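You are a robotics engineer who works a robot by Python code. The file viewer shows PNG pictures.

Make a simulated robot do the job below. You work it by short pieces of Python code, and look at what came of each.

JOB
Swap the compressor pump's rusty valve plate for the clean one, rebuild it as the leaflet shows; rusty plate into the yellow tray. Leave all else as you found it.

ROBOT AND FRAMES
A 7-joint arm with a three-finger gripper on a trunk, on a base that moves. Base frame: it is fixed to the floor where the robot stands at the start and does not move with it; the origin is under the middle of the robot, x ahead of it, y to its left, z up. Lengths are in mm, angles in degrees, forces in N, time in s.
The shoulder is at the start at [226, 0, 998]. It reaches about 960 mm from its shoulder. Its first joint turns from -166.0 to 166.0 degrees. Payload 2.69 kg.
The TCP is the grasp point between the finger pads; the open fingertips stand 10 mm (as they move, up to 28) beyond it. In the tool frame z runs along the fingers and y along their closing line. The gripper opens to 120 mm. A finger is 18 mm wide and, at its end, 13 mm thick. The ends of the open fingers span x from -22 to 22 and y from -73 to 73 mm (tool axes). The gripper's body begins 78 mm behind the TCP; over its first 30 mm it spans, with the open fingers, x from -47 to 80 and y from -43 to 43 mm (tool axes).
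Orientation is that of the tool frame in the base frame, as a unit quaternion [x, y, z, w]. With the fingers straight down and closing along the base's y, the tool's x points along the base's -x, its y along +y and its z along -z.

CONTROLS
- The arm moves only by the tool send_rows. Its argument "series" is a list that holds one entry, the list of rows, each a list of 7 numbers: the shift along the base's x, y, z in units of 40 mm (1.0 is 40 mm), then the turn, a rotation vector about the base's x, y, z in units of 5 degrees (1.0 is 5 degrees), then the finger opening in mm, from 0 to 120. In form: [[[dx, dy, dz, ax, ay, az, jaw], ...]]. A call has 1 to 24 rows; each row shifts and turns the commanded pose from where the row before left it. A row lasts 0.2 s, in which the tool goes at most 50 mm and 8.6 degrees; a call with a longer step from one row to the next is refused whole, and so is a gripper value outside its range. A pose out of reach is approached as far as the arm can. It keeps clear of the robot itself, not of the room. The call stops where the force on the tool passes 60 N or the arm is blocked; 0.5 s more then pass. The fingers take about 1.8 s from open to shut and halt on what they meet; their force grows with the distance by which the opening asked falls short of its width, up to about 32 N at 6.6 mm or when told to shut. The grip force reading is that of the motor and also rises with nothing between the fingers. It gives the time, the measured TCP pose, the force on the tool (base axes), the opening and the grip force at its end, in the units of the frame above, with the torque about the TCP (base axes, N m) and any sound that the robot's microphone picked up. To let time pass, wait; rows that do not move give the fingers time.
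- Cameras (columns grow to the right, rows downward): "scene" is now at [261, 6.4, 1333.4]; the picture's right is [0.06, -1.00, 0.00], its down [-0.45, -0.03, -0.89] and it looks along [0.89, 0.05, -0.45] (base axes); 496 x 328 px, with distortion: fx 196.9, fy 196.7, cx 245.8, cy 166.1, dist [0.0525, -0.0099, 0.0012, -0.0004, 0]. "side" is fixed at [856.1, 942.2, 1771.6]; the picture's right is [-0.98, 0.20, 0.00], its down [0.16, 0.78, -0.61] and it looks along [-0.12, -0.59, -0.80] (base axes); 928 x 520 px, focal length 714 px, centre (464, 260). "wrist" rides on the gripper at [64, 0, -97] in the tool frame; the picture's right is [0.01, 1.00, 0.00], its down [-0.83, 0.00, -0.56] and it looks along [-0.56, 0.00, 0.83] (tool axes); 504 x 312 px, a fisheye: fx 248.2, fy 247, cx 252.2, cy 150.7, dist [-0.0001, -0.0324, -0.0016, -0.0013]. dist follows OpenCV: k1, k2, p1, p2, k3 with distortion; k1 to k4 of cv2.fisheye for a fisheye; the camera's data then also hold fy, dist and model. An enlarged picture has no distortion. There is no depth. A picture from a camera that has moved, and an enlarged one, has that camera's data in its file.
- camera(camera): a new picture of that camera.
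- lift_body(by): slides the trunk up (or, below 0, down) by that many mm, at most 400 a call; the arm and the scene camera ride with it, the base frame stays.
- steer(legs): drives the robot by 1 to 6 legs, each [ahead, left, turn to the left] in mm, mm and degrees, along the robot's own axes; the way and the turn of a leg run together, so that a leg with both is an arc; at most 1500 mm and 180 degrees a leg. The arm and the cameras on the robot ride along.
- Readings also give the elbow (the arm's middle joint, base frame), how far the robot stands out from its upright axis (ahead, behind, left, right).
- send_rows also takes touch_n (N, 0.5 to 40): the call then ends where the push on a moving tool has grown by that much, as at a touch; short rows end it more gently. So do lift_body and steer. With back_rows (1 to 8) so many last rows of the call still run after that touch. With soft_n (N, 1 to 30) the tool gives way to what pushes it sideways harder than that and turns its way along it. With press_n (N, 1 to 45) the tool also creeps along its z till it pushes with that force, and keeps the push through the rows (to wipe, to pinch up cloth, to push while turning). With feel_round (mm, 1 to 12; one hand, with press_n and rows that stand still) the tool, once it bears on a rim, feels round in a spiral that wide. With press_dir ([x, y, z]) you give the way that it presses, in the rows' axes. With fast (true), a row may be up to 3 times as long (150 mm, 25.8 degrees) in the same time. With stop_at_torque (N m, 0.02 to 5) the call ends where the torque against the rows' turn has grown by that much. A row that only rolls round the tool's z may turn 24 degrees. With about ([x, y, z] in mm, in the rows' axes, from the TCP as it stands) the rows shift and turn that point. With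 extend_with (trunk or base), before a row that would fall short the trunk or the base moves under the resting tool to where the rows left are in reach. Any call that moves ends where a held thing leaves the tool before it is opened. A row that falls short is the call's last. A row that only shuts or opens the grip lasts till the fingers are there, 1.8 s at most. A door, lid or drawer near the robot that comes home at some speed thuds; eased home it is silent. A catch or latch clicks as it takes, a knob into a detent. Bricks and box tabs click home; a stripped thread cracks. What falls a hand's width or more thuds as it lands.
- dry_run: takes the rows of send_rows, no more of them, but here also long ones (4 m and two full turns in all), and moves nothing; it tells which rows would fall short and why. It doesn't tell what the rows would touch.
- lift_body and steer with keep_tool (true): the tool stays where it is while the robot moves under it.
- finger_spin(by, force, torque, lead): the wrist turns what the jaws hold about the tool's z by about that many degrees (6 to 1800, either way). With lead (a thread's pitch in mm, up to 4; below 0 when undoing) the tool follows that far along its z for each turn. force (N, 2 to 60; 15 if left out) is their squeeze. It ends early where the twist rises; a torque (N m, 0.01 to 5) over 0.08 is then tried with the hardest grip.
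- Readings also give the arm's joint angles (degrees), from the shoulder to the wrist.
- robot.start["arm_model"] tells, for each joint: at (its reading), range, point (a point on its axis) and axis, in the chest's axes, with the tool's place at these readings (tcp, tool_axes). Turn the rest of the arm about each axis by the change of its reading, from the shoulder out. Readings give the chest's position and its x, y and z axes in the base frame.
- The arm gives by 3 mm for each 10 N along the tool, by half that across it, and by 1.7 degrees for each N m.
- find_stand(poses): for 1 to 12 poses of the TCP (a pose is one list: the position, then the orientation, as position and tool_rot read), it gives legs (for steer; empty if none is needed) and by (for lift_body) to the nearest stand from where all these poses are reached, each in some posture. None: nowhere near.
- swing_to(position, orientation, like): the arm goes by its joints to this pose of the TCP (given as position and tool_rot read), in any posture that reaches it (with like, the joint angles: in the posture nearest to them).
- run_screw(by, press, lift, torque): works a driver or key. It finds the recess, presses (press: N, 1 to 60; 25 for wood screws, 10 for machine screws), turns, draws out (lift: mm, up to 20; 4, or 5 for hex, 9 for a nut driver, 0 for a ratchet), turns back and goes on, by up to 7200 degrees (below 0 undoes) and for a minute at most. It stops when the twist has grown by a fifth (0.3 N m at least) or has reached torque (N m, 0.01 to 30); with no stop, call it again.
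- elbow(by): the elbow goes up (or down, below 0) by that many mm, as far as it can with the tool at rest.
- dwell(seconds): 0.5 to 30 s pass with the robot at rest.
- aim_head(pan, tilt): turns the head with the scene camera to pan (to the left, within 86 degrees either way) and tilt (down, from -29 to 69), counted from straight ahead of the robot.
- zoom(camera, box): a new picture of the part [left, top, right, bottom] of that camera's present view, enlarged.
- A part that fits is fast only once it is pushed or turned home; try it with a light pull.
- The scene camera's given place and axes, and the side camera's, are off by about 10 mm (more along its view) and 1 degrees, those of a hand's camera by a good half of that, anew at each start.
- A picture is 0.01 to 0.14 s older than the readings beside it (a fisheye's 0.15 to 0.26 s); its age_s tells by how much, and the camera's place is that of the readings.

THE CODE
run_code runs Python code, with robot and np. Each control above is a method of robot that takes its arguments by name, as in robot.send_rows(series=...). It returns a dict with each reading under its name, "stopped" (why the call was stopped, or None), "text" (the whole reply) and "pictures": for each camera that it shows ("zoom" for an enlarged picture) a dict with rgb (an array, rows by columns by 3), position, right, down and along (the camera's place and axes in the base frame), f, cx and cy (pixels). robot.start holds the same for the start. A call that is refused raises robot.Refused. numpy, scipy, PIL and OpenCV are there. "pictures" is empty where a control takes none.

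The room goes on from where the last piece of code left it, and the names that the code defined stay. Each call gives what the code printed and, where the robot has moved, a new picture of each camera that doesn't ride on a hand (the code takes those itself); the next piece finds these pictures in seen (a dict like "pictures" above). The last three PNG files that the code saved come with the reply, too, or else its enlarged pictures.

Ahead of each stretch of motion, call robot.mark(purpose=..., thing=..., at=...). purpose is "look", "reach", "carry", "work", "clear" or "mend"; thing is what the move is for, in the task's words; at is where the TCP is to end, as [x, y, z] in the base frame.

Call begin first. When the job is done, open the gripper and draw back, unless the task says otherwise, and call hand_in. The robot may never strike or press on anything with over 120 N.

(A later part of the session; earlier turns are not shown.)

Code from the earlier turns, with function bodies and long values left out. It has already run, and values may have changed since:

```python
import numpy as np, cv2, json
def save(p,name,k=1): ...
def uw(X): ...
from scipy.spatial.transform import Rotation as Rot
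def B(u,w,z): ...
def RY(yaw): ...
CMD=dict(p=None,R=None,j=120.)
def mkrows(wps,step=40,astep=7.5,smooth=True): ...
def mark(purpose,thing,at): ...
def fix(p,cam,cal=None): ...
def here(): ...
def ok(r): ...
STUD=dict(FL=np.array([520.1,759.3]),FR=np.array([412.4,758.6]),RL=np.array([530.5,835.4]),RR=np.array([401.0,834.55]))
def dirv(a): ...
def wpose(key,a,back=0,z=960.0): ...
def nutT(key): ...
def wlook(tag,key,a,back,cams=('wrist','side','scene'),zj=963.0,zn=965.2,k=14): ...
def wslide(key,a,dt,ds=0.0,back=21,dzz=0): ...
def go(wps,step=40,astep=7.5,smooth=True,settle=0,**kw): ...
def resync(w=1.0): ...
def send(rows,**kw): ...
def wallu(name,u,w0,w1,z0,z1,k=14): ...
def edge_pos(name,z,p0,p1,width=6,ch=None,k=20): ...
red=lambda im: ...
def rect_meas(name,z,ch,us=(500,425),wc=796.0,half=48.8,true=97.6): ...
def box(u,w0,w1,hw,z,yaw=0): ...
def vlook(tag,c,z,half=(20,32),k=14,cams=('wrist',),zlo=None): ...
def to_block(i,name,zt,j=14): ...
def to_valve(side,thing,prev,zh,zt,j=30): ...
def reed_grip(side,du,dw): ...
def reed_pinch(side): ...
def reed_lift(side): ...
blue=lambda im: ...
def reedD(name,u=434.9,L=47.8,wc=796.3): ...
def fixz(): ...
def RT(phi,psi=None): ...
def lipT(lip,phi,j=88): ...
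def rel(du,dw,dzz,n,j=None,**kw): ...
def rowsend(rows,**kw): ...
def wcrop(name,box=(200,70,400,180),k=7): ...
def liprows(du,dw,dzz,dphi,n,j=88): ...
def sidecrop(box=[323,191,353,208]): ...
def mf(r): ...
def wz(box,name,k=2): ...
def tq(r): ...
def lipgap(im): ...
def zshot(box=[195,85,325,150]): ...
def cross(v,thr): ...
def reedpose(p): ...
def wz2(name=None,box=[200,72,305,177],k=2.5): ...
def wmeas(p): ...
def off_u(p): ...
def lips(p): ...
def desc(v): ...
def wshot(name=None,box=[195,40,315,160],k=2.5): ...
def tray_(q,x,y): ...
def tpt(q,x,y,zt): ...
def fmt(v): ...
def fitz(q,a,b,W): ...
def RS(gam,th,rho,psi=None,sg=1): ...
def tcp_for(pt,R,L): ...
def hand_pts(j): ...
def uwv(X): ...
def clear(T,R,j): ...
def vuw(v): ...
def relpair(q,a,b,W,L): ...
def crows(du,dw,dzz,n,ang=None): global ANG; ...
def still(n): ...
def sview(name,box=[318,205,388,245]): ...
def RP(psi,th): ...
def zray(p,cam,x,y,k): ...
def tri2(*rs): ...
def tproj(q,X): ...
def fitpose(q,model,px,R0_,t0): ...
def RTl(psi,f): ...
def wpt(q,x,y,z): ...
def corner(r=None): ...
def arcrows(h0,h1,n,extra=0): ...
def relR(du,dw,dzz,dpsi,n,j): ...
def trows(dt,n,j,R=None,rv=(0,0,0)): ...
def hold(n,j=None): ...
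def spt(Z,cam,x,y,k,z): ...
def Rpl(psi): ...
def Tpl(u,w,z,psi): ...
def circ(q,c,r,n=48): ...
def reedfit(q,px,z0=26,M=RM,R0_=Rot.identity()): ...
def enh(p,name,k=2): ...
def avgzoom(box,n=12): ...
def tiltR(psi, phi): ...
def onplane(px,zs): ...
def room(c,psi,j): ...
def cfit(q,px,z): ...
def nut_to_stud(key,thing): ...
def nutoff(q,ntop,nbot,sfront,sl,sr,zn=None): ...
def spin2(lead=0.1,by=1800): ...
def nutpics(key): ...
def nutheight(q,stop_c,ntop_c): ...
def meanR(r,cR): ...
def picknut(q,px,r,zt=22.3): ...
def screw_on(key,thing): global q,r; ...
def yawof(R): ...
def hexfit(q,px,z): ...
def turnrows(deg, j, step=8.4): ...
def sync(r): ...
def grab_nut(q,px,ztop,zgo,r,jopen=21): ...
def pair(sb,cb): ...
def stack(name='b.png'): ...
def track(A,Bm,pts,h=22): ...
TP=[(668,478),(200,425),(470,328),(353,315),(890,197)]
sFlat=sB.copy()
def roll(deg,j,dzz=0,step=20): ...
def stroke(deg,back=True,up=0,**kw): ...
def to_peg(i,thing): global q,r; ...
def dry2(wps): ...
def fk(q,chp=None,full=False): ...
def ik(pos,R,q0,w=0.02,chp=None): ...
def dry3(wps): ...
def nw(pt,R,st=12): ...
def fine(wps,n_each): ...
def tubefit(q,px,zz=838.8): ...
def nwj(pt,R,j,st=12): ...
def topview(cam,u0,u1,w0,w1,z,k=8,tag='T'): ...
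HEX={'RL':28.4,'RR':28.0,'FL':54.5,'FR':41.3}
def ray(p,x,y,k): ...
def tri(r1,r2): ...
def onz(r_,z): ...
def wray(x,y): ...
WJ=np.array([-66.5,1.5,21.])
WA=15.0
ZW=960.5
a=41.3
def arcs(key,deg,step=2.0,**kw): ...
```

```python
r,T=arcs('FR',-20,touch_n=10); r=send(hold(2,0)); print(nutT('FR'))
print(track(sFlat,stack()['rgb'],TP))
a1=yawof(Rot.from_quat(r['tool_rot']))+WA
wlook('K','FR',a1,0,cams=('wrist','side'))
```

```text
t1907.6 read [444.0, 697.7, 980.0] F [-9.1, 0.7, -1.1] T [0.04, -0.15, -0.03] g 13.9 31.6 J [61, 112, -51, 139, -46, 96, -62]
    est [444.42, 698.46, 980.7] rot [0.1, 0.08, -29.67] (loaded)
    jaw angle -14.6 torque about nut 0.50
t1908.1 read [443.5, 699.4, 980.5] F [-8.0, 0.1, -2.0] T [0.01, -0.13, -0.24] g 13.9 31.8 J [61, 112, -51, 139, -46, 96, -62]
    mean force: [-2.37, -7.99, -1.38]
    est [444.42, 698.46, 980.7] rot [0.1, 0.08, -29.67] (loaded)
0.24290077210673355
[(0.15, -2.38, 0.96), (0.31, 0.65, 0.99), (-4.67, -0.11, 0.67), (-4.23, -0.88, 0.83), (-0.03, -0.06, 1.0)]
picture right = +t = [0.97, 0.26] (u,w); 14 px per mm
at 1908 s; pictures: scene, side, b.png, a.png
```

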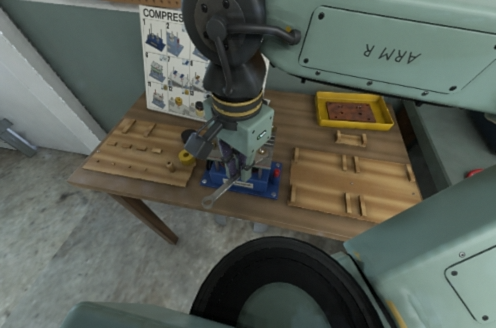

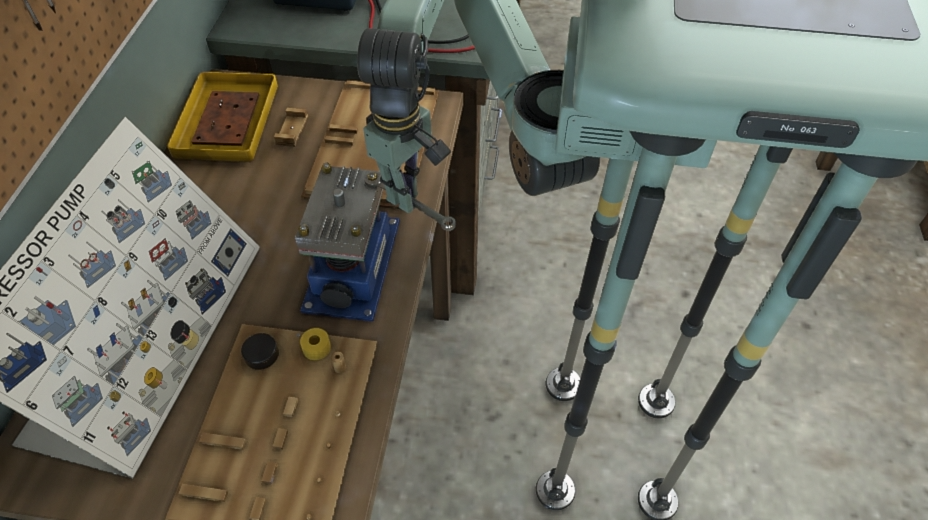

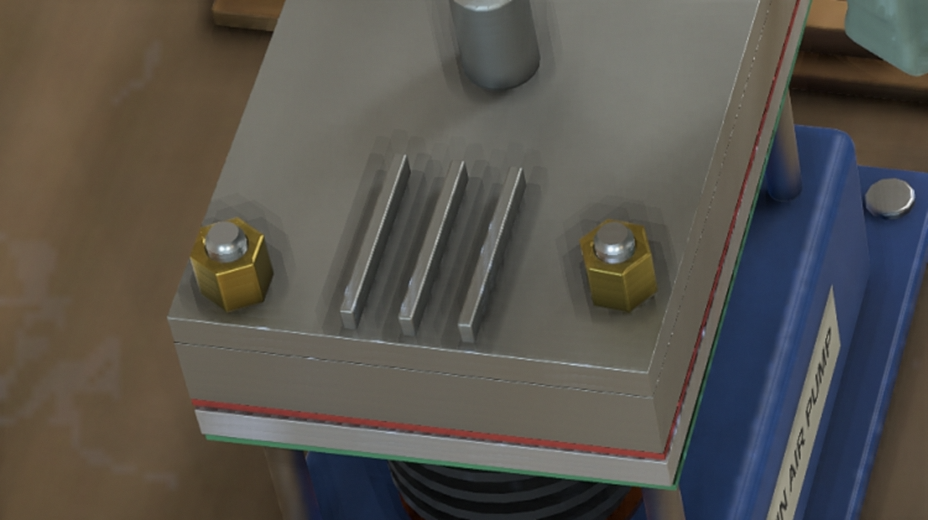

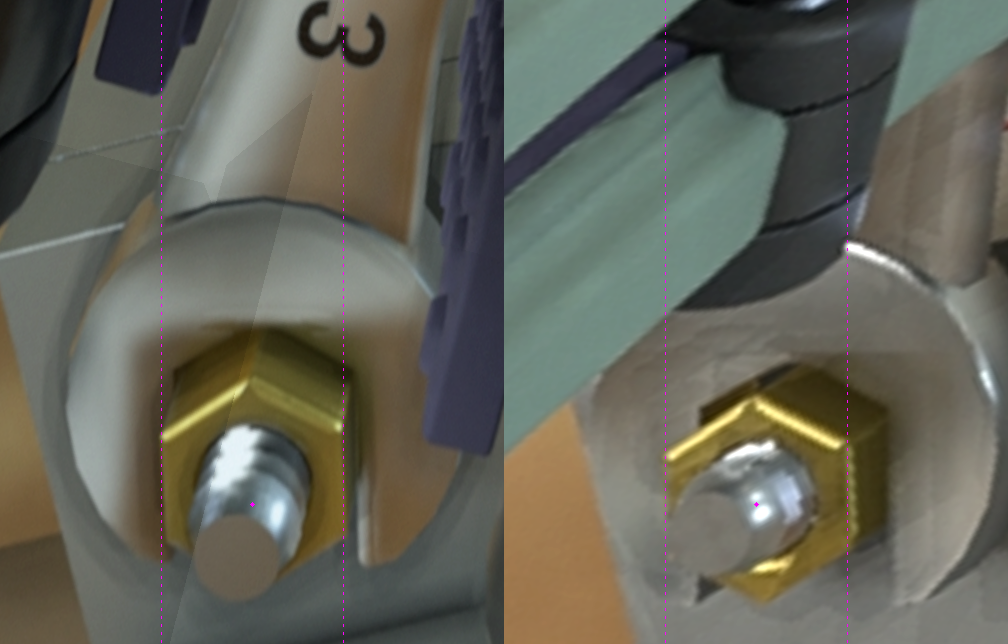

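```python
print(TP)
now=stack()['rgb']
g=lambda I:cv2.cvtColor(np.array(I,np.uint8),cv2.COLOR_RGB2GRAY)
comp=np.dstack([g(sFlat),g(now),g(now)]); save(comp[250:520,130:760],'a.png',2.2)
zz=robot.zoom(camera='side',box=[290,158,395,262])['pictures']['zoom']; save(zz,'b.png',2)
```

```text
[(668, 478), (200, 425), (470, 328), (353, 315), (890, 197)]
at 1908 s; pictures: a.png, b.png
```

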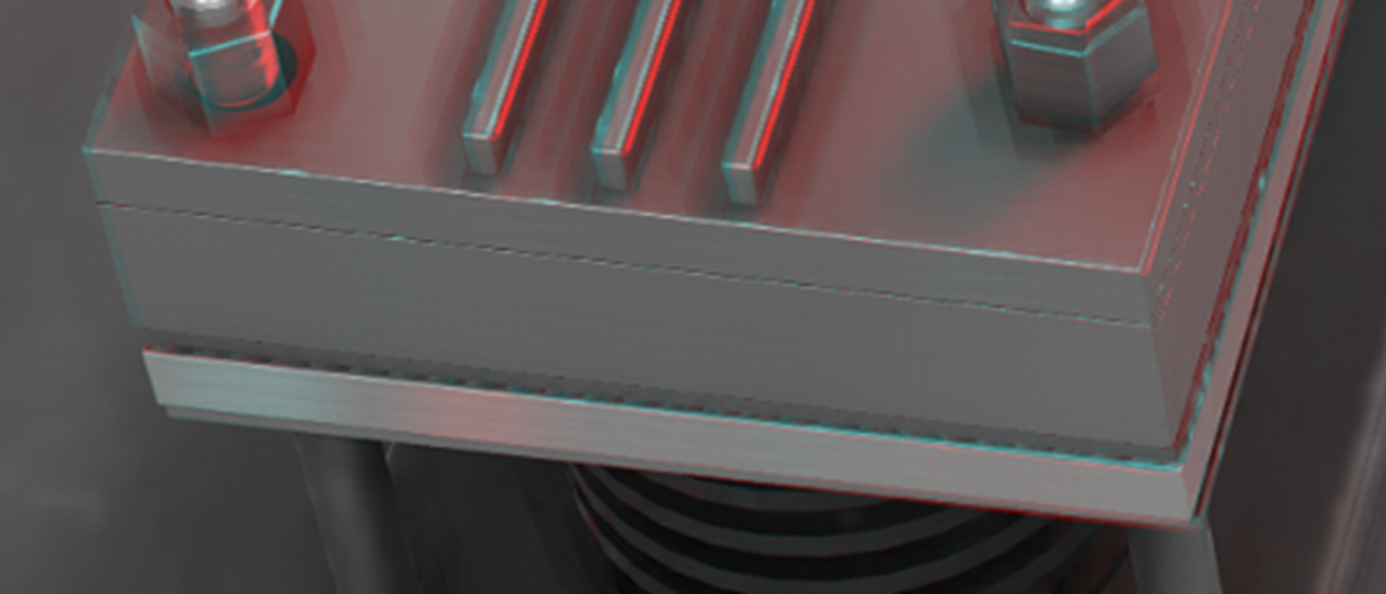

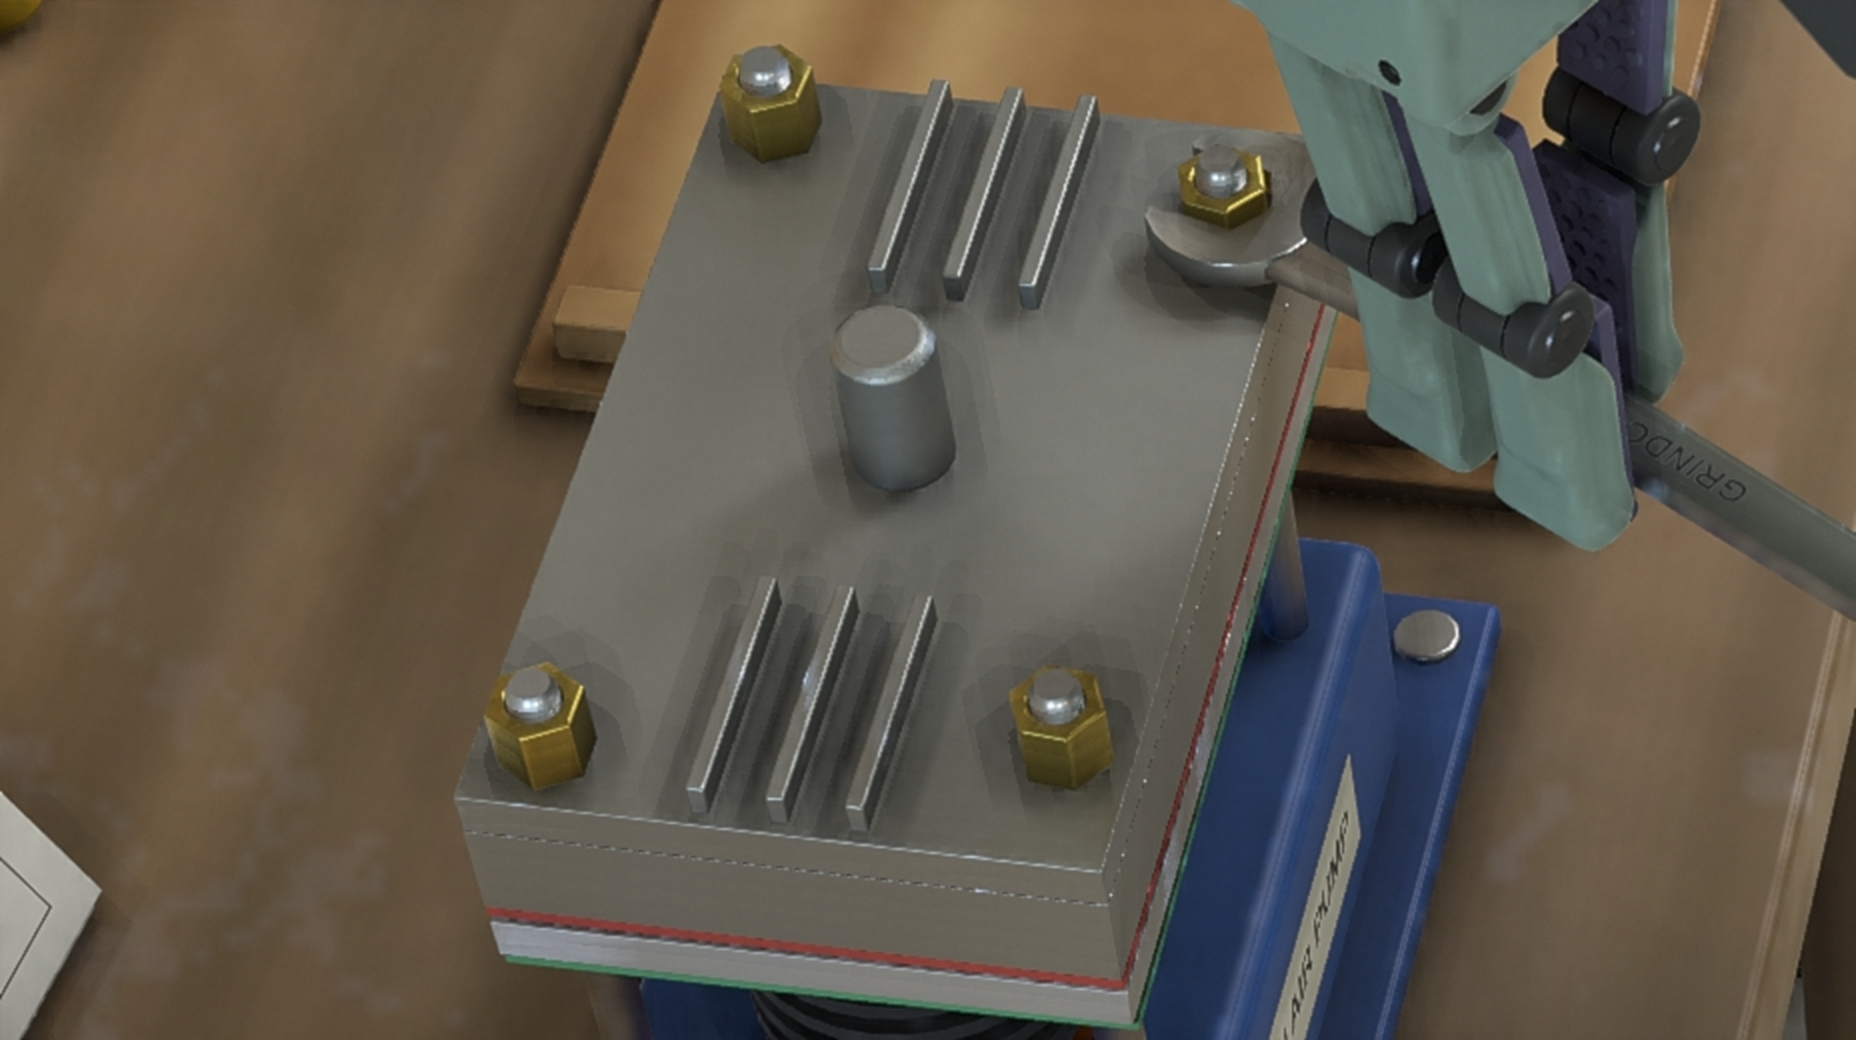

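```python
r,T=arcs('FR',-7,step=1.75); r,T=arcs('FR',-7,step=1.75) if T<0.9 else (r,T)
```

```text
t1909.4 read [451.6, 703.2, 979.9] F [-7.3, -1.6, -1.4] T [-0.1, -0.09, 0.01] g 13.9 32.1 J [58, 112, -52, 139, -47, 96, -54]
    est [451.51, 702.82, 980.7] rot [0.1, 0.09, -36.67] (loaded)
    jaw angle -21.7 torque about nut 0.48
t1910.6 read [457.6, 707.8, 982.5] F [-8.2, -3.2, 0.2] T [0.17, -0.28, -0.01] g 13.9 31.9 J [57, 112, -54, 138, -48, 96, -47]
    est [458.02, 708.0, 980.7] rot [0.1, 0.09, -43.67] (loaded)
    jaw angle -28.5 torque about nut 0.55
at 1911 s; pictures: scene, side
```

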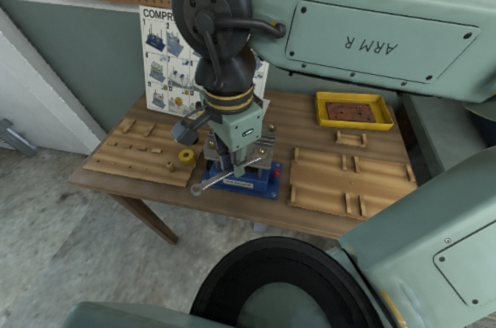

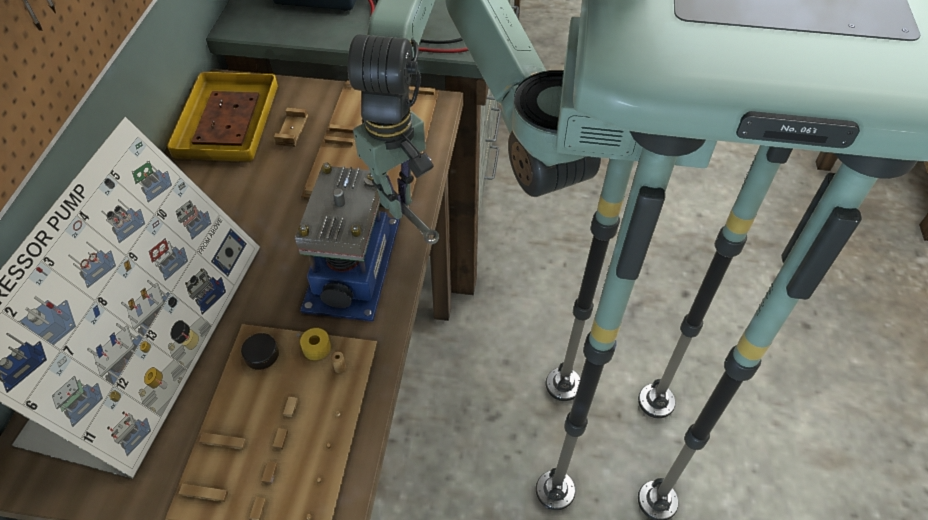

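```python
def jw(u,w,z,a,st=14): 
    psi=a-WA; return (tuple(uw(B(u,w,z)-RY(psi).apply(WJ))),psi,0,st)
def woff(key,ease=6):
    r,T=arcs(key,ease,step=3); a0=yawof(CMD['R'])+WA; HEX[key]=a0%60; return a0
def offpath(key,a0,up=19):
    s=STUD[key]; d=dirv(a0); h=here()
    return [((h[0]-15*d[0],h[1]-15*d[1],h[2]+1),None,0,5),((h[0]-22*d[0],h[1]-22*d[1],h[2]+up),None,0,10)]
def onpath(key,a,up=19):
    c=STUD[key]-21*dirv(a); c2=STUD[key]-25*dirv(a)
    return [jw(*c2,ZW+up-3,a,16),jw(*c,ZW,a,8)]
mark('carry','wrench to the rear-left nut',wpose('RL',-31.6,21,ZW)[0])
a0=woff('FR',7); print(a0)
a=-31.6
wps=offpath('FR',a0)+[jw(520,752,ZW+20,-28,18),jw(548,785,ZW+20,a,18)]+onpath('RL',a)
r=ok(go(wps,astep=5,settle=3)); print(r['grip_width'])
wlook('K','RL',a,21,zj=ZW+3)
```

```text
t1911.6 read [451.7, 703.6, 981.0] F [-3.9, -1.9, -0.8] T [0.02, -0.11, -0.27] g 13.9 31.9 J [57, 110, -52, 139, -48, 97, -52]
    est [451.51, 702.82, 980.7] rot [0.1, 0.09, -36.67] (loaded)
    jaw angle -22.1 torque about nut 0.02
-21.670484243527696
t1916.4 read [589.2, 770.8, 982.5] F [-0.2, -1.1, 3.5] T [-0.11, -0.14, 0.0] g 13.9 32.2 J [27, 111, -66, 119, -60, 99, -36]
    mean force: [-0.47, 0.4, 2.49]
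    est [588.79, 770.73, 981.5] rot [-0.0, 0.0, -46.6] (loaded)
t1916.7 read [589.2, 770.9, 982.5] F [0.3, -0.3, 2.7] T [-0.13, -0.19, -0.01] g 13.9 32.2 J [27, 111, -66, 119, -60, 99, -36]
    mean force: [-0.76, 0.38, 2.84]
    est [588.79, 770.73, 981.5] rot [-0.0, 0.0, -46.6] (loaded)
13.9
picture right = +t = [0.85, 0.52] (u,w); 14 px per mm
at 1917 s; pictures: scene, side, a.png
```

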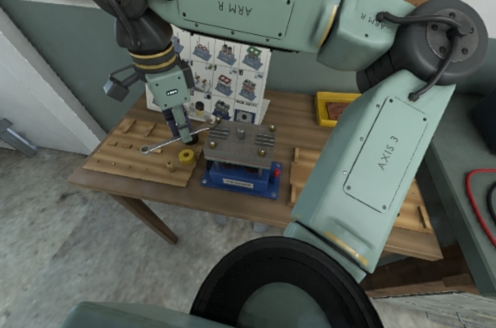

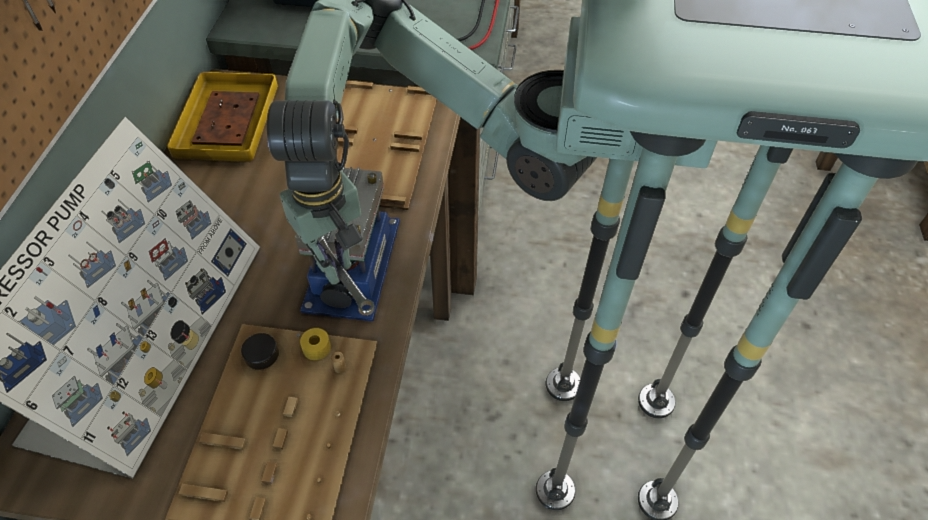

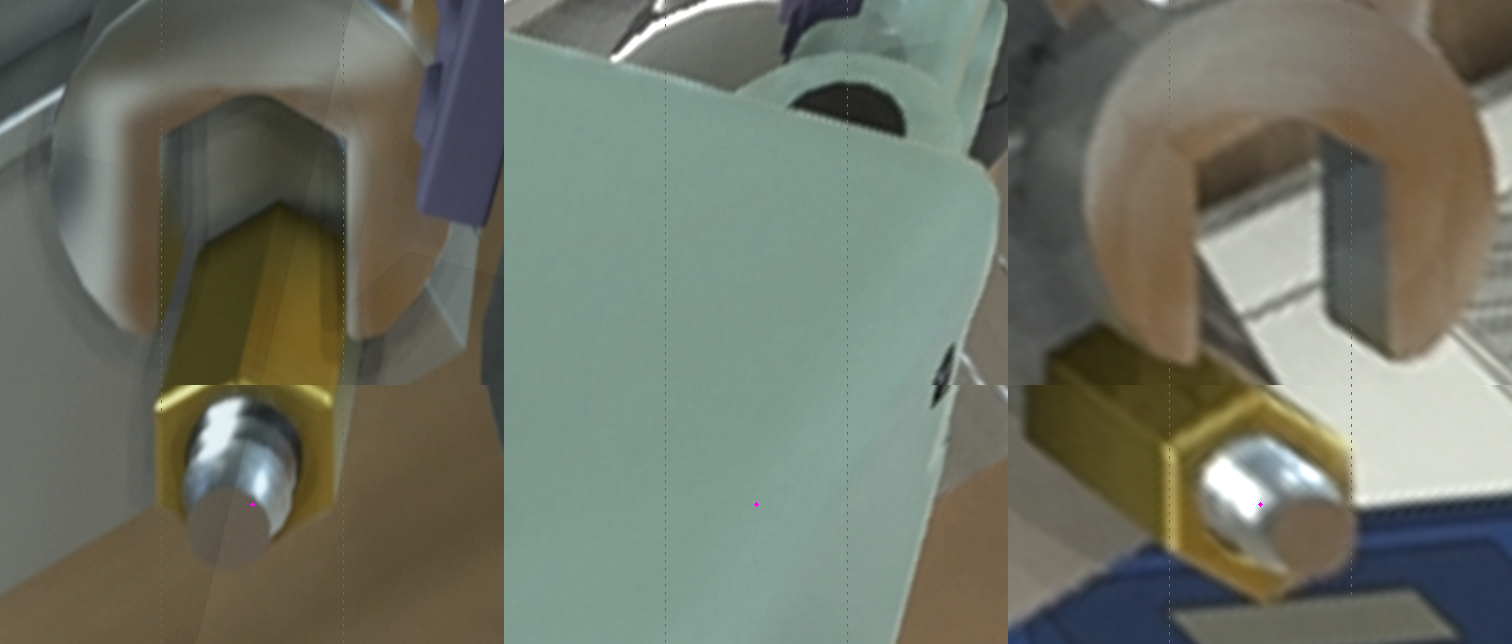

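```python
mark('work','rear-left nut, tightened with the wrench',wpose('RL',a-60,0,ZW)[0])
r=wslide('RL',a,1.0,0,21,dzz=2.6); r=send(rel(0,0,-1.8,1,0)+hold(2,0)); print(nutT('RL'))
wlook('K','RL',a,0,cams=('wrist','scene'))
```

```text
t1917.2 read [586.5, 773.8, 983.2] F [0.8, 0.2, -1.2] T [0.03, -0.0, -0.04] g 13.9 32.0 J [28, 110, -66, 119, -60, 100, -36]
    est [587.0, 773.24, 983.33] rot [0.04, -0.11, -46.47] resid [-0.6, 0.5, -0.4] [0.15, -0.16, 0.26]
t1919.6 read [578.7, 787.2, 983.9] F [1.3, -1.6, -0.4] T [0.02, -0.01, 0.0] g 13.9 32.0 J [29, 110, -66, 118, -61, 100, -38]
    stopped in row 8: the force on the tool changed by as much as was asked; the commanded pose now lies on the row's line, as far along as the tool got
    est [577.92, 787.16, 983.68] rot [0.05, -0.11, -46.46] resid [0.2, -2.3, 0.8] [0.03, 0.0, 0.04]
t1920.2 read [577.9, 787.6, 983.0] F [-0.1, -3.8, 1.5] T [0.03, -0.02, -0.08] g 13.9 32.2 J [29, 110, -67, 118, -61, 100, -38]
    mean force: [-2.6, 1.21, 0.29]
    est [577.92, 787.16, 981.88] rot [0.05, -0.11, -46.46] (loaded)
0.04054943689416797
picture right = +t = [0.85, 0.52] (u,w); 14 px per mm
at 1920 s; pictures: scene, side, a.png
```

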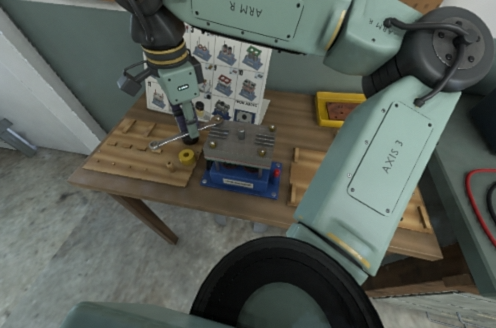

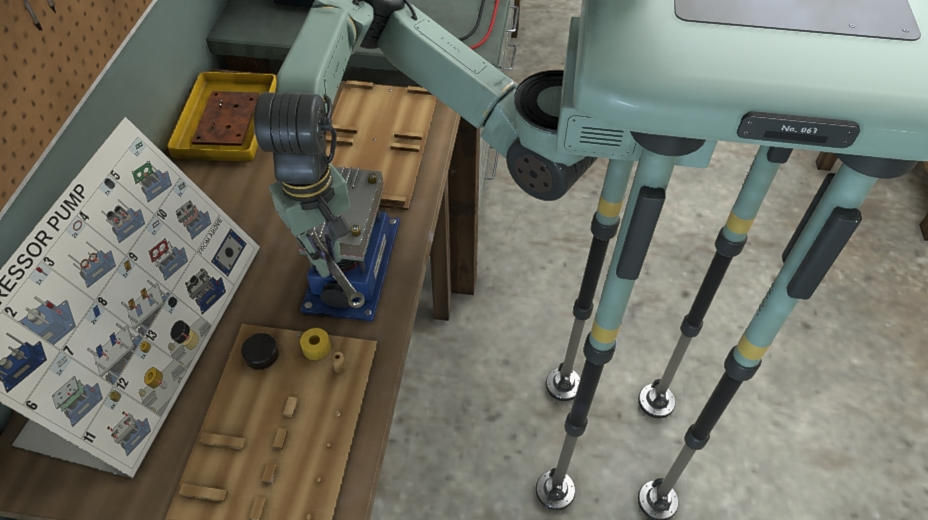

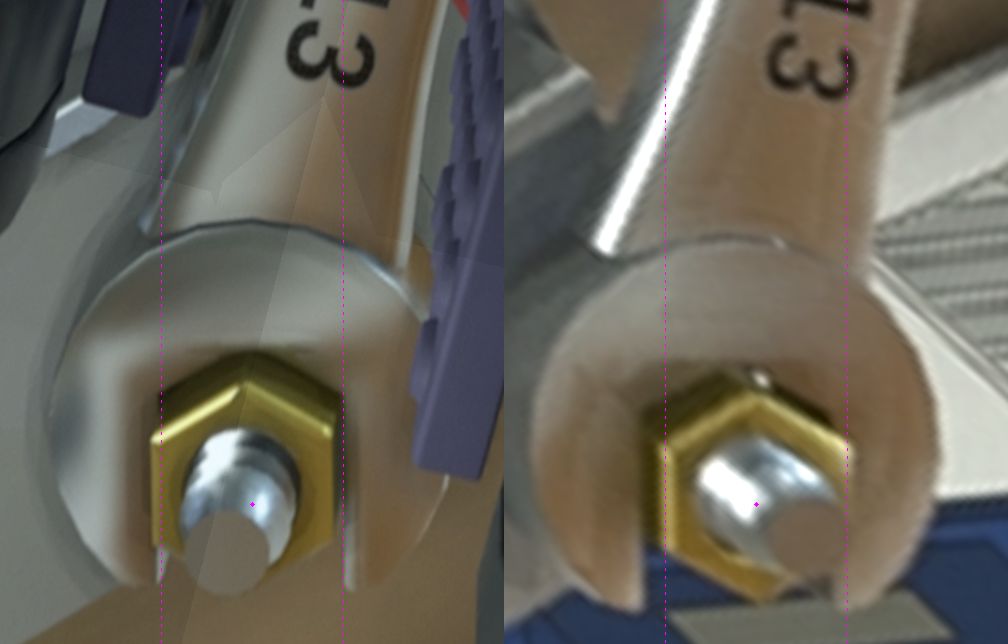

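```python
def tighten(key,maxdeg,goal,first=20):
    tot=0; T=0
    while tot<maxdeg-0.5 and T<goal:
        d=min(first if T<0.35 else (12 if T<goal-0.25 else 6),maxdeg-tot)
        r,T=arcs(key,-d,step=2.5); tot+=d
        if r['stopped']: break
    return tot,T
print(tighten('RL',68,1.0))
```

```text
t1922.2 read [590.7, 805.5, 982.2] F [-1.8, -3.3, -2.8] T [0.24, 0.02, 0.22] g 13.9 31.4 J [28, 113, -70, 114, -60, 97, -23]
    est [591.56, 806.29, 981.88] rot [0.07, -0.1, -66.46] (loaded)
    jaw angle -50.9 torque about nut 0.47
t1923.4 read [596.2, 818.1, 982.2] F [-1.4, -5.9, -0.9] T [0.06, -0.1, 0.22] g 13.9 32.4 J [26, 112, -71, 112, -62, 99, -12]
    est [596.28, 819.62, 981.88] rot [0.08, -0.1, -78.46] (loaded)
    jaw angle -62.5 torque about nut 0.63
t1924.9 read [598.0, 831.4, 980.8] F [-3.7, -6.5, -3.0] T [0.25, -0.02, 0.37] g 13.9 32.2 J [26, 114, -73, 109, -62, 97, -3]
    est [598.12, 833.64, 981.88] rot [0.09, -0.09, -90.46] (loaded)
    jaw angle -74.6 torque about nut 0.82
t1925.9 read [597.3, 838.6, 982.0] F [-3.2, -5.7, -0.4] T [0.19, -0.07, 0.45] g 13.9 31.8 J [26, 114, -74, 108, -61, 96, 2]
    est [597.93, 840.72, 981.88] rot [0.1, -0.09, -96.46] (loaded)
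    jaw angle -80.4 torque about nut 0.82
t1926.8 read [596.1, 845.7, 981.8] F [-1.9, -6.8, -0.5] T [0.2, 0.04, 0.49] g 13.9 31.6 J [26, 112, -73, 107, -64, 99, 8]
    est [597.01, 847.74, 981.88] rot [0.11, -0.08, -102.46] (loaded)
    jaw angle -86.4 torque about nut 0.91
t1927.7 read [595.6, 852.7, 982.5] F [-3.6, -10.2, -2.6] T [0.18, -0.02, 0.45] g 13.9 31.4 J [26, 112, -74, 106, -63, 98, 12]
    est [595.35, 854.62, 981.88] rot [0.11, -0.08, -108.46] (loaded)
    jaw angle -92.5 torque about nut 1.05
(62, np.float64(1.0513212308073172))
at 1928 s; pictures: scene, side
```

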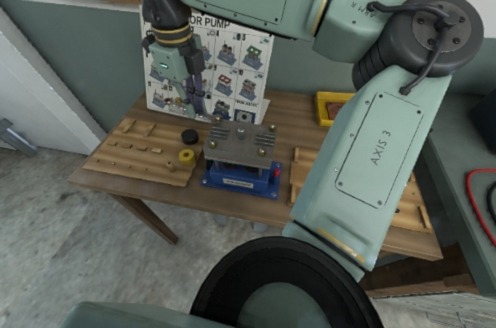

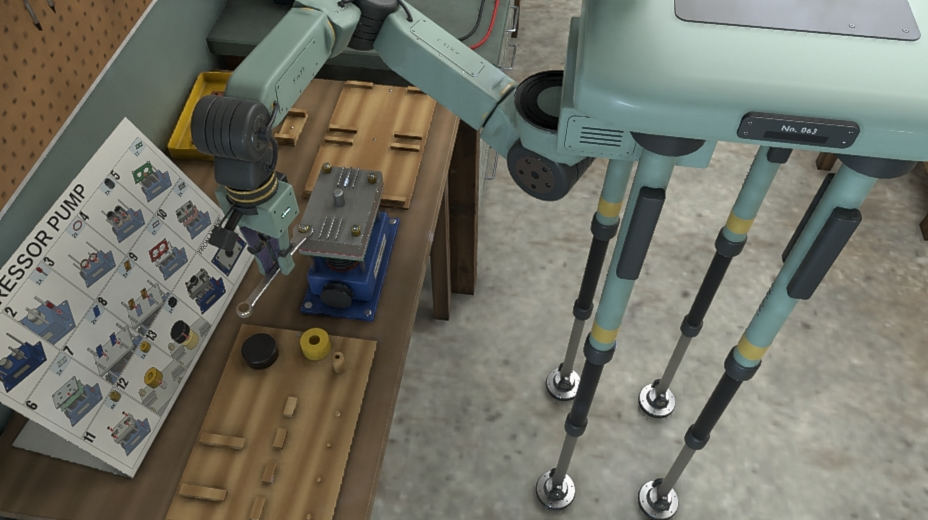

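```python
mark('carry','wrench to the front-left nut',wpose('FL',-5.5,21,ZW)[0])
a0=woff('RL',7.5); print(a0)
a=-5.5
wps=offpath('RL',a0,up=10)+[jw(562,790,ZW+10,-58,16),jw(548,742,ZW+10,-25,16)]+onpath('FL',a,up=9)
r=ok(go(wps,astep=5,settle=3)); print(r['grip_width'])
wlook('K','FL',a,21,zj=ZW+3); print(track(sFlat,stack()['rgb'],TP))
```

```text
t1928.7 read [598.8, 845.4, 981.4] F [0.9, -2.1, -1.6] T [0.05, -0.02, -0.18] g 13.9 32.3 J [25, 112, -73, 107, -64, 99, 8]
    est [597.31, 845.99, 981.88] rot [0.1, -0.09, -100.96] (loaded)
    jaw angle -86.4 torque about nut -0.03
-85.95517020407982
t1934.0 read [548.3, 675.2, 986.3] F [-0.7, 0.8, -1.0] T [-0.01, 0.0, 0.0] g 13.9 31.9 J [28, 105, -54, 134, -53, 103, -44]
    est [547.2, 674.96, 986.4] rot [-0.08, 0.06, -21.72] resid [0.1, 1.5, 0.2] [-0.17, 0.07, -0.01]
t1935.1 read [545.0, 675.1, 980.6] F [0.6, -0.1, -0.7] T [-0.01, 0.01, 0.02] g 13.9 32.4 J [31, 108, -55, 135, -52, 100, -47]
    mean force: [0.34, 0.08, -1.19]
    est [544.29, 676.22, 981.54] rot [-0.1, 0.1, -20.58] resid [0.4, -1.2, -0.2] [-0.07, 0.11, -0.2]
13.9
picture right = +t = [1.0, 0.1] (u,w); 14 px per mm
[(-0.43, -2.21, 0.98), (-1.36, 0.2, 0.99), (-5.3, -1.33, 0.98), (-5.3, -1.49, 0.98), (-17.75, -7.65, 0.49)]
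at 1935 s; pictures: scene, side, a.png, b.png
```

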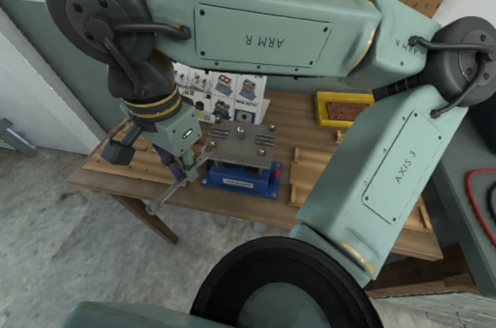

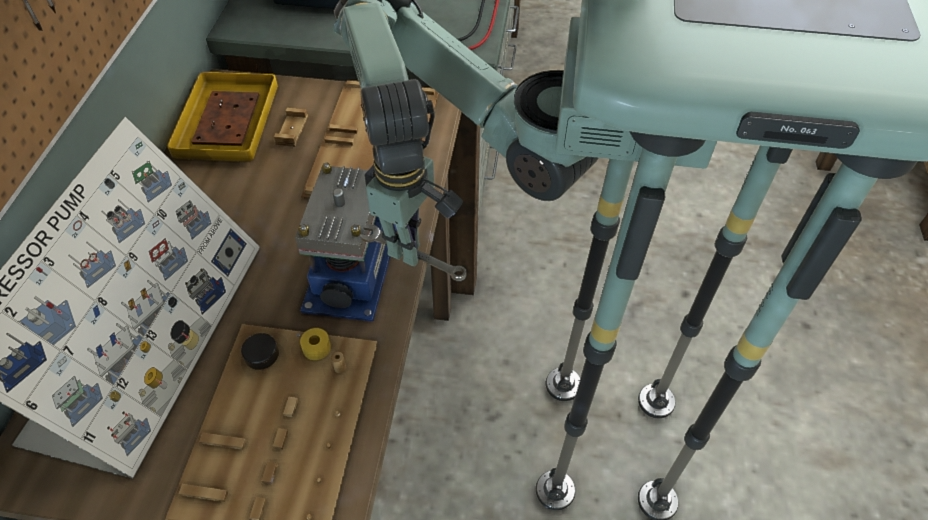

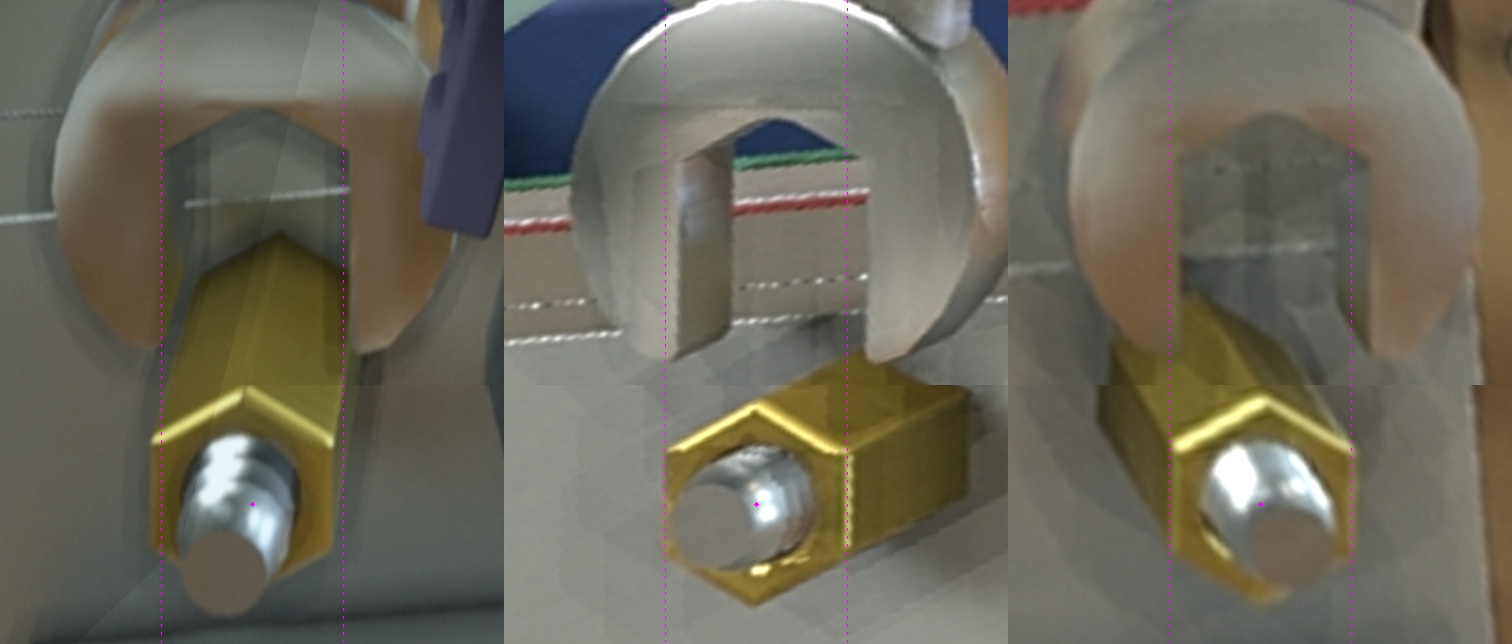

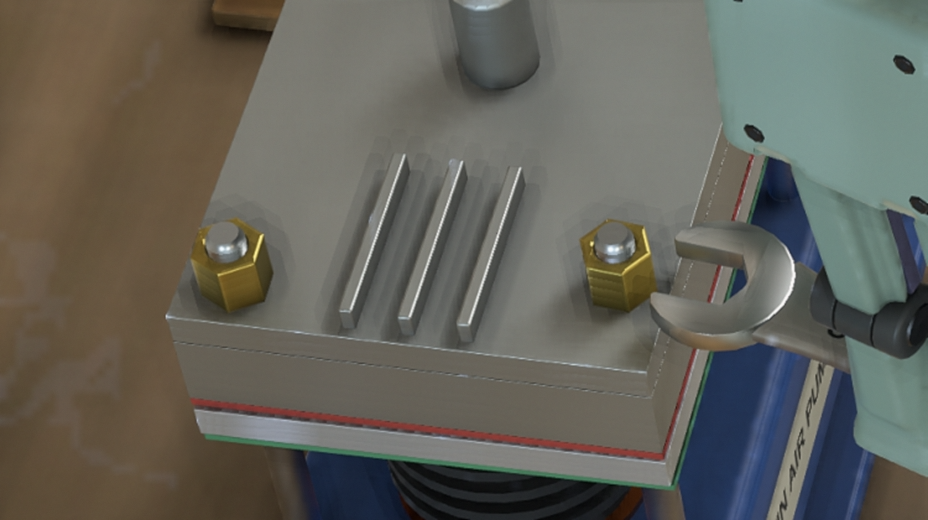

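```python
mark('work','front-left nut, tightened with the wrench',wpose('FL',a-70,0,ZW)[0])
r=wslide('FL',a,0.95,0,21,dzz=0.0); 
jc=uw(CMD['p']+CMD['R'].apply(WJ)); gap=(STUD['FL']-jc[:2])@dirv(a); print('short of the nut by',gap.round(2))
if gap<1.6: print(tighten('FL',86,1.0))
else: wlook('K','FL',a,0)
```

```text
t1935.8 read [542.9, 678.2, 978.3] F [-0.0, -0.3, -0.3] T [0.03, 0.04, -0.01] g 13.9 32.0 J [32, 107, -55, 135, -52, 100, -47]
    est [543.39, 678.25, 980.4] rot [-0.09, 0.12, -20.6] resid [-1.0, 0.5, -1.6] [0.03, 0.09, -0.08]
t1937.0 read [543.4, 682.3, 979.7] F [-0.2, -0.8, -1.1] T [0.02, 0.02, 0.03] g 13.9 32.0 J [32, 107, -55, 135, -53, 101, -48]
    stopped in row 4: the force on the tool changed by as much as was asked; the commanded pose now lies on the row's line, as far along as the tool got
    est [543.04, 681.99, 980.32] rot [-0.1, 0.13, -20.61] resid [1.5, -14.9, -0.2] [-0.05, 0.02, -0.05]
short of the nut by 14.52
picture right = +t = [1.0, 0.1] (u,w); 14 px per mm
at 1937 s; pictures: scene, side, a.png
```

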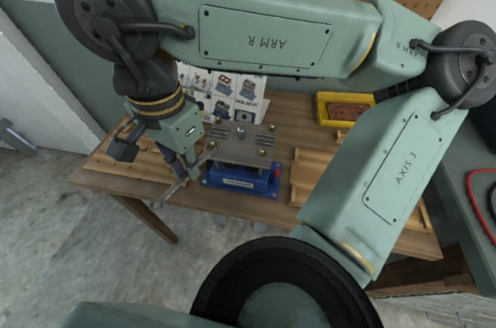

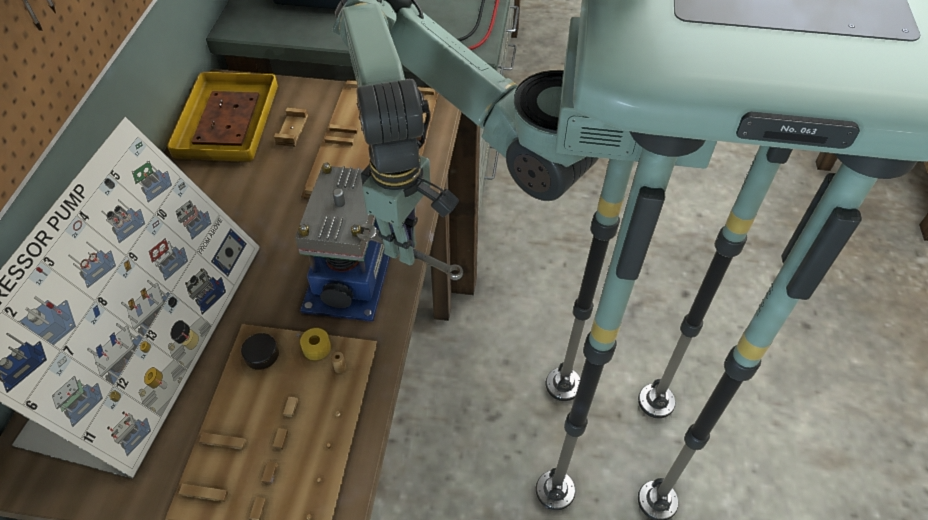

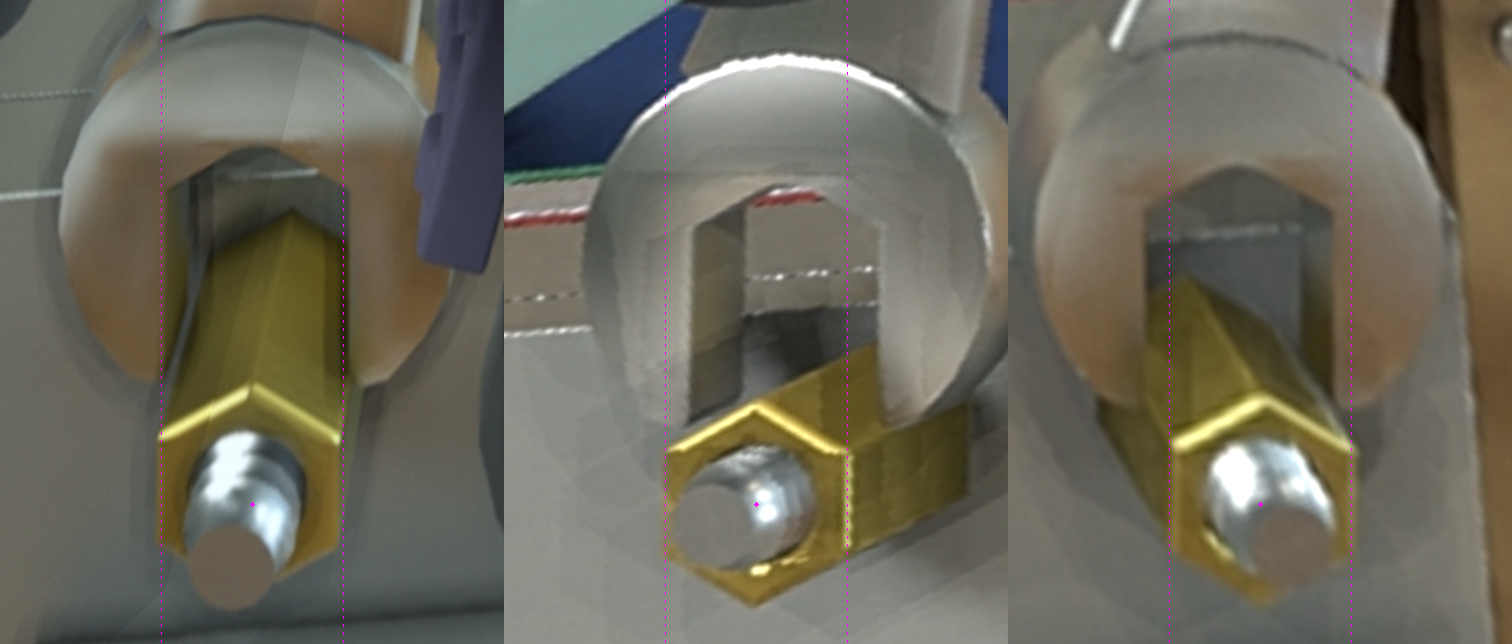

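```python
def slide_on(key,a,dt,tn=6):
    d=dirv(a); t=dirv(a+90); jc=uw(CMD['p']+CMD['R'].apply(WJ)); gap=(STUD[key]-jc[:2])@d
    e=dt*t-0.6*d; r=send(rel(e[0],e[1],0,1,0)); n=6; L=gap+0.6+0.2
    r=send(rel(d[0]*L,d[1]*L,0,n,0),touch_n=tn)
    jc=uw(CMD['p']+CMD['R'].apply(WJ)); gap=(STUD[key]-jc[:2])@d; print('short of the nut by',gap.round(2)); return gap
gap=slide_on('FL',a,0.45)
if gap<1.6: print(tighten('FL',86,1.0))
else: wlook('K','FL',a,0)
```

```text
t1937.2 read [543.4, 682.3, 979.7] F [0.5, -1.1, -0.9] T [-0.01, 0.04, 0.03] g 13.9 31.9 J [32, 107, -55, 135, -53, 101, -48]
    est [543.54, 681.43, 980.32] rot [-0.1, 0.13, -20.61] resid [-0.5, 0.5, -0.1] [-0.04, 0.02, -0.05]
t1938.7 read [541.7, 696.1, 981.9] F [2.4, -3.4, -0.2] T [0.08, 0.05, 0.05] g 13.9 31.8 J [32, 106, -56, 133, -54, 102, -50]
    est [542.08, 696.68, 980.32] rot [-0.1, 0.13, -20.61] (loaded)
short of the nut by -0.2
t1940.7 read [561.6, 706.3, 982.0] F [0.7, -3.5, -0.2] T [0.16, -0.09, 0.15] g 13.9 32.1 J [32, 111, -60, 130, -54, 97, -34]
    est [562.17, 707.98, 980.32] rot [-0.12, 0.11, -40.61] (loaded)
    jaw angle -25.3 torque about nut 0.26
t1942.6 read [577.3, 722.4, 981.1] F [3.1, -4.4, -3.0] T [0.22, 0.05, 0.34] g 13.9 32.2 J [30, 113, -63, 127, -55, 96, -17]
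    est [577.18, 725.46, 980.32] rot [-0.14, 0.09, -60.61] (loaded)
    jaw angle -44.8 torque about nut 0.48
t1944.2 read [584.0, 734.8, 980.8] F [1.6, -5.3, 0.6] T [0.05, -0.12, 0.51] g 13.9 31.4 J [29, 112, -64, 124, -57, 97, -6]
    est [582.97, 738.07, 980.32] rot [-0.16, 0.08, -72.61] (loaded)
    jaw angle -56.8 torque about nut 0.81
t1945.1 read [585.5, 741.9, 980.0] F [2.5, -7.1, -2.6] T [0.34, 0.13, 0.43] g 13.9 31.6 J [29, 113, -65, 123, -57, 96, -2]
    est [584.85, 744.76, 980.32] rot [-0.16, 0.07, -78.61] (loaded)
    jaw angle -62.4 torque about nut 0.85
t1946.0 read [586.5, 748.2, 981.2] F [0.2, -7.6, -0.8] T [0.21, 0.07, 0.53] g 13.9 32.1 J [28, 111, -65, 122, -58, 98, 4]
    est [586.01, 751.6, 980.32] rot [-0.17, 0.06, -84.61] (loaded)
    jaw angle -68.4 torque about nut 1.03
(64, np.float64(1.0300897962690927))
at 1946 s; pictures: scene, side
```

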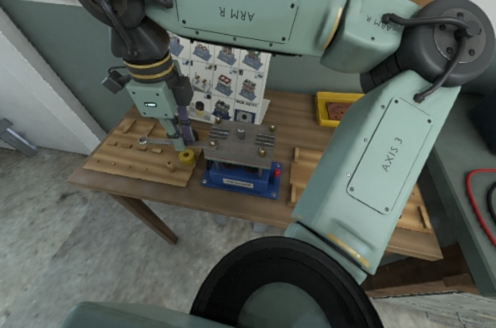

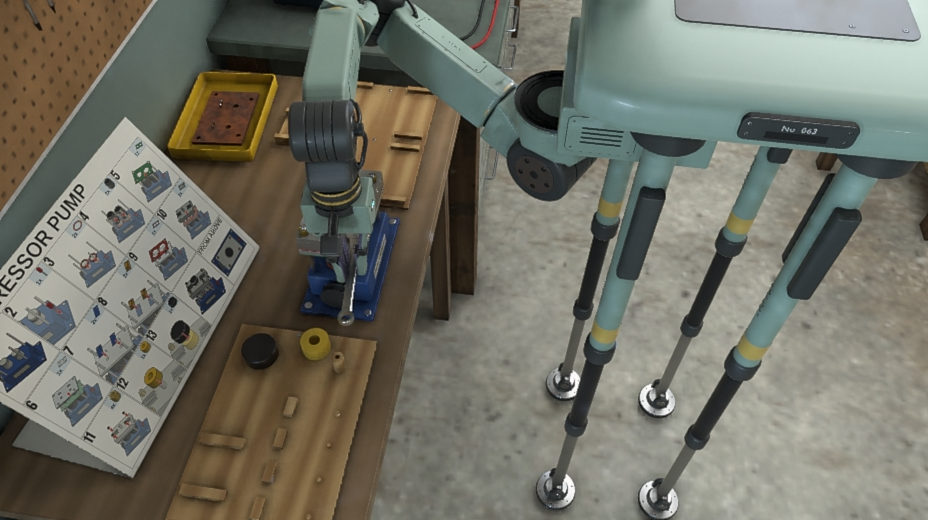

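```python
ps0=fix(robot.camera(camera='side')['pictures']['side'],'side')
br=onz(ray(ps0,259,246,1),803); bl=onz(ray(ps0,131,475,1),803); print(br,bl)
e=(bl-br)[:2]; e/=np.linalg.norm(e)
o,d=ray(ps0,125,118,1); O,D=uw(o),vuw(d); t=((br[:2]-O[:2])@e)/(D[:2]@e); tr_=O+t*D; print('top right',tr_.round(1),'edge dir',e.round(3))
nrm=np.cross(np.r_[e,0],tr_-br); nrm/=np.linalg.norm(nrm); nrm*=-np.sign(nrm[1]); print(nrm.round(3))
def leafgap(p): return float((np.array(p)-br)@nrm)
for p in [(443,1016,958),(520,1020,975),(600,990,975),(401,1020,958)]: print(p,round(leafgap(p),1))
```

```text
[453.4 964.3 803. ] [ 869. 1014.  803.]
top right [ 435.4 1115.2 1057.9] edge dir [1.  0.1]
[ 0.1 -0.9  0.5]
(443, 1016, 958) 34.2
(520, 1020, 975) 47.3
(600, 990, 975) 81.1
(401, 1020, 958) 26.5
at 1946 s; pictures: none, as the robot has not moved
```

```python
a=-152.0
mark('carry','wrench to the rear-right nut',wpose('RR',a,21,ZW)[0])
a0=woff('FL',7.5); print(a0)
wps=offpath('FL',a0,up=20)+[jw(525,785,991,-82,16),jw(470,840,991,-125,16)]+onpath('RR',a,up=19)
rows=mkrows(wps,astep=5)[0]; print(len(rows),dry3([(w[0],CMD['R'] if w[1] is None else RY(w[1])) for w in wps]))
r=ok(go(wps,astep=5,settle=3)); print(r['grip_width'])
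wlook('K','RR',a,21,zj=ZW+3)
```

```text
t1947.0 read [585.5, 742.3, 981.1] F [3.2, -0.7, 0.5] T [0.02, -0.01, -0.02] g 13.9 32.2 J [27, 110, -64, 124, -59, 99, 0]
    est [584.44, 743.07, 980.32] rot [-0.16, 0.07, -77.11] (loaded)
    jaw angle -62.2 torque about nut -0.03
-62.10778501899355
31 every row is in reach
t1952.2 read [473.2, 905.1, 1004.6] F [0.2, -0.6, -0.5] T [-0.05, -0.05, 0.02] g 13.9 31.9 J [44, 114, -72, 104, -61, 100, 40]
    est [472.14, 905.0, 1004.35] rot [-0.01, -0.06, -153.64] resid [0.8, -0.7, -0.5] [0.07, -0.04, -0.27]
t1954.2 read [427.0, 916.5, 981.9] F [-0.5, -0.0, -0.4] T [0.01, -0.01, 0.01] g 13.9 31.5 J [50, 113, -74, 106, -63, 97, 47]
    mean force: [-0.46, -0.13, -1.05]
    est [427.62, 917.21, 981.59] rot [0.03, -0.14, -167.02] resid [-0.5, 0.3, 0.9] [0.14, 0.05, 0.31]
13.9
picture right = +t = [-0.88, 0.47] (u,w); 14 px per mm
at 1954 s; pictures: scene, side, a.png
```

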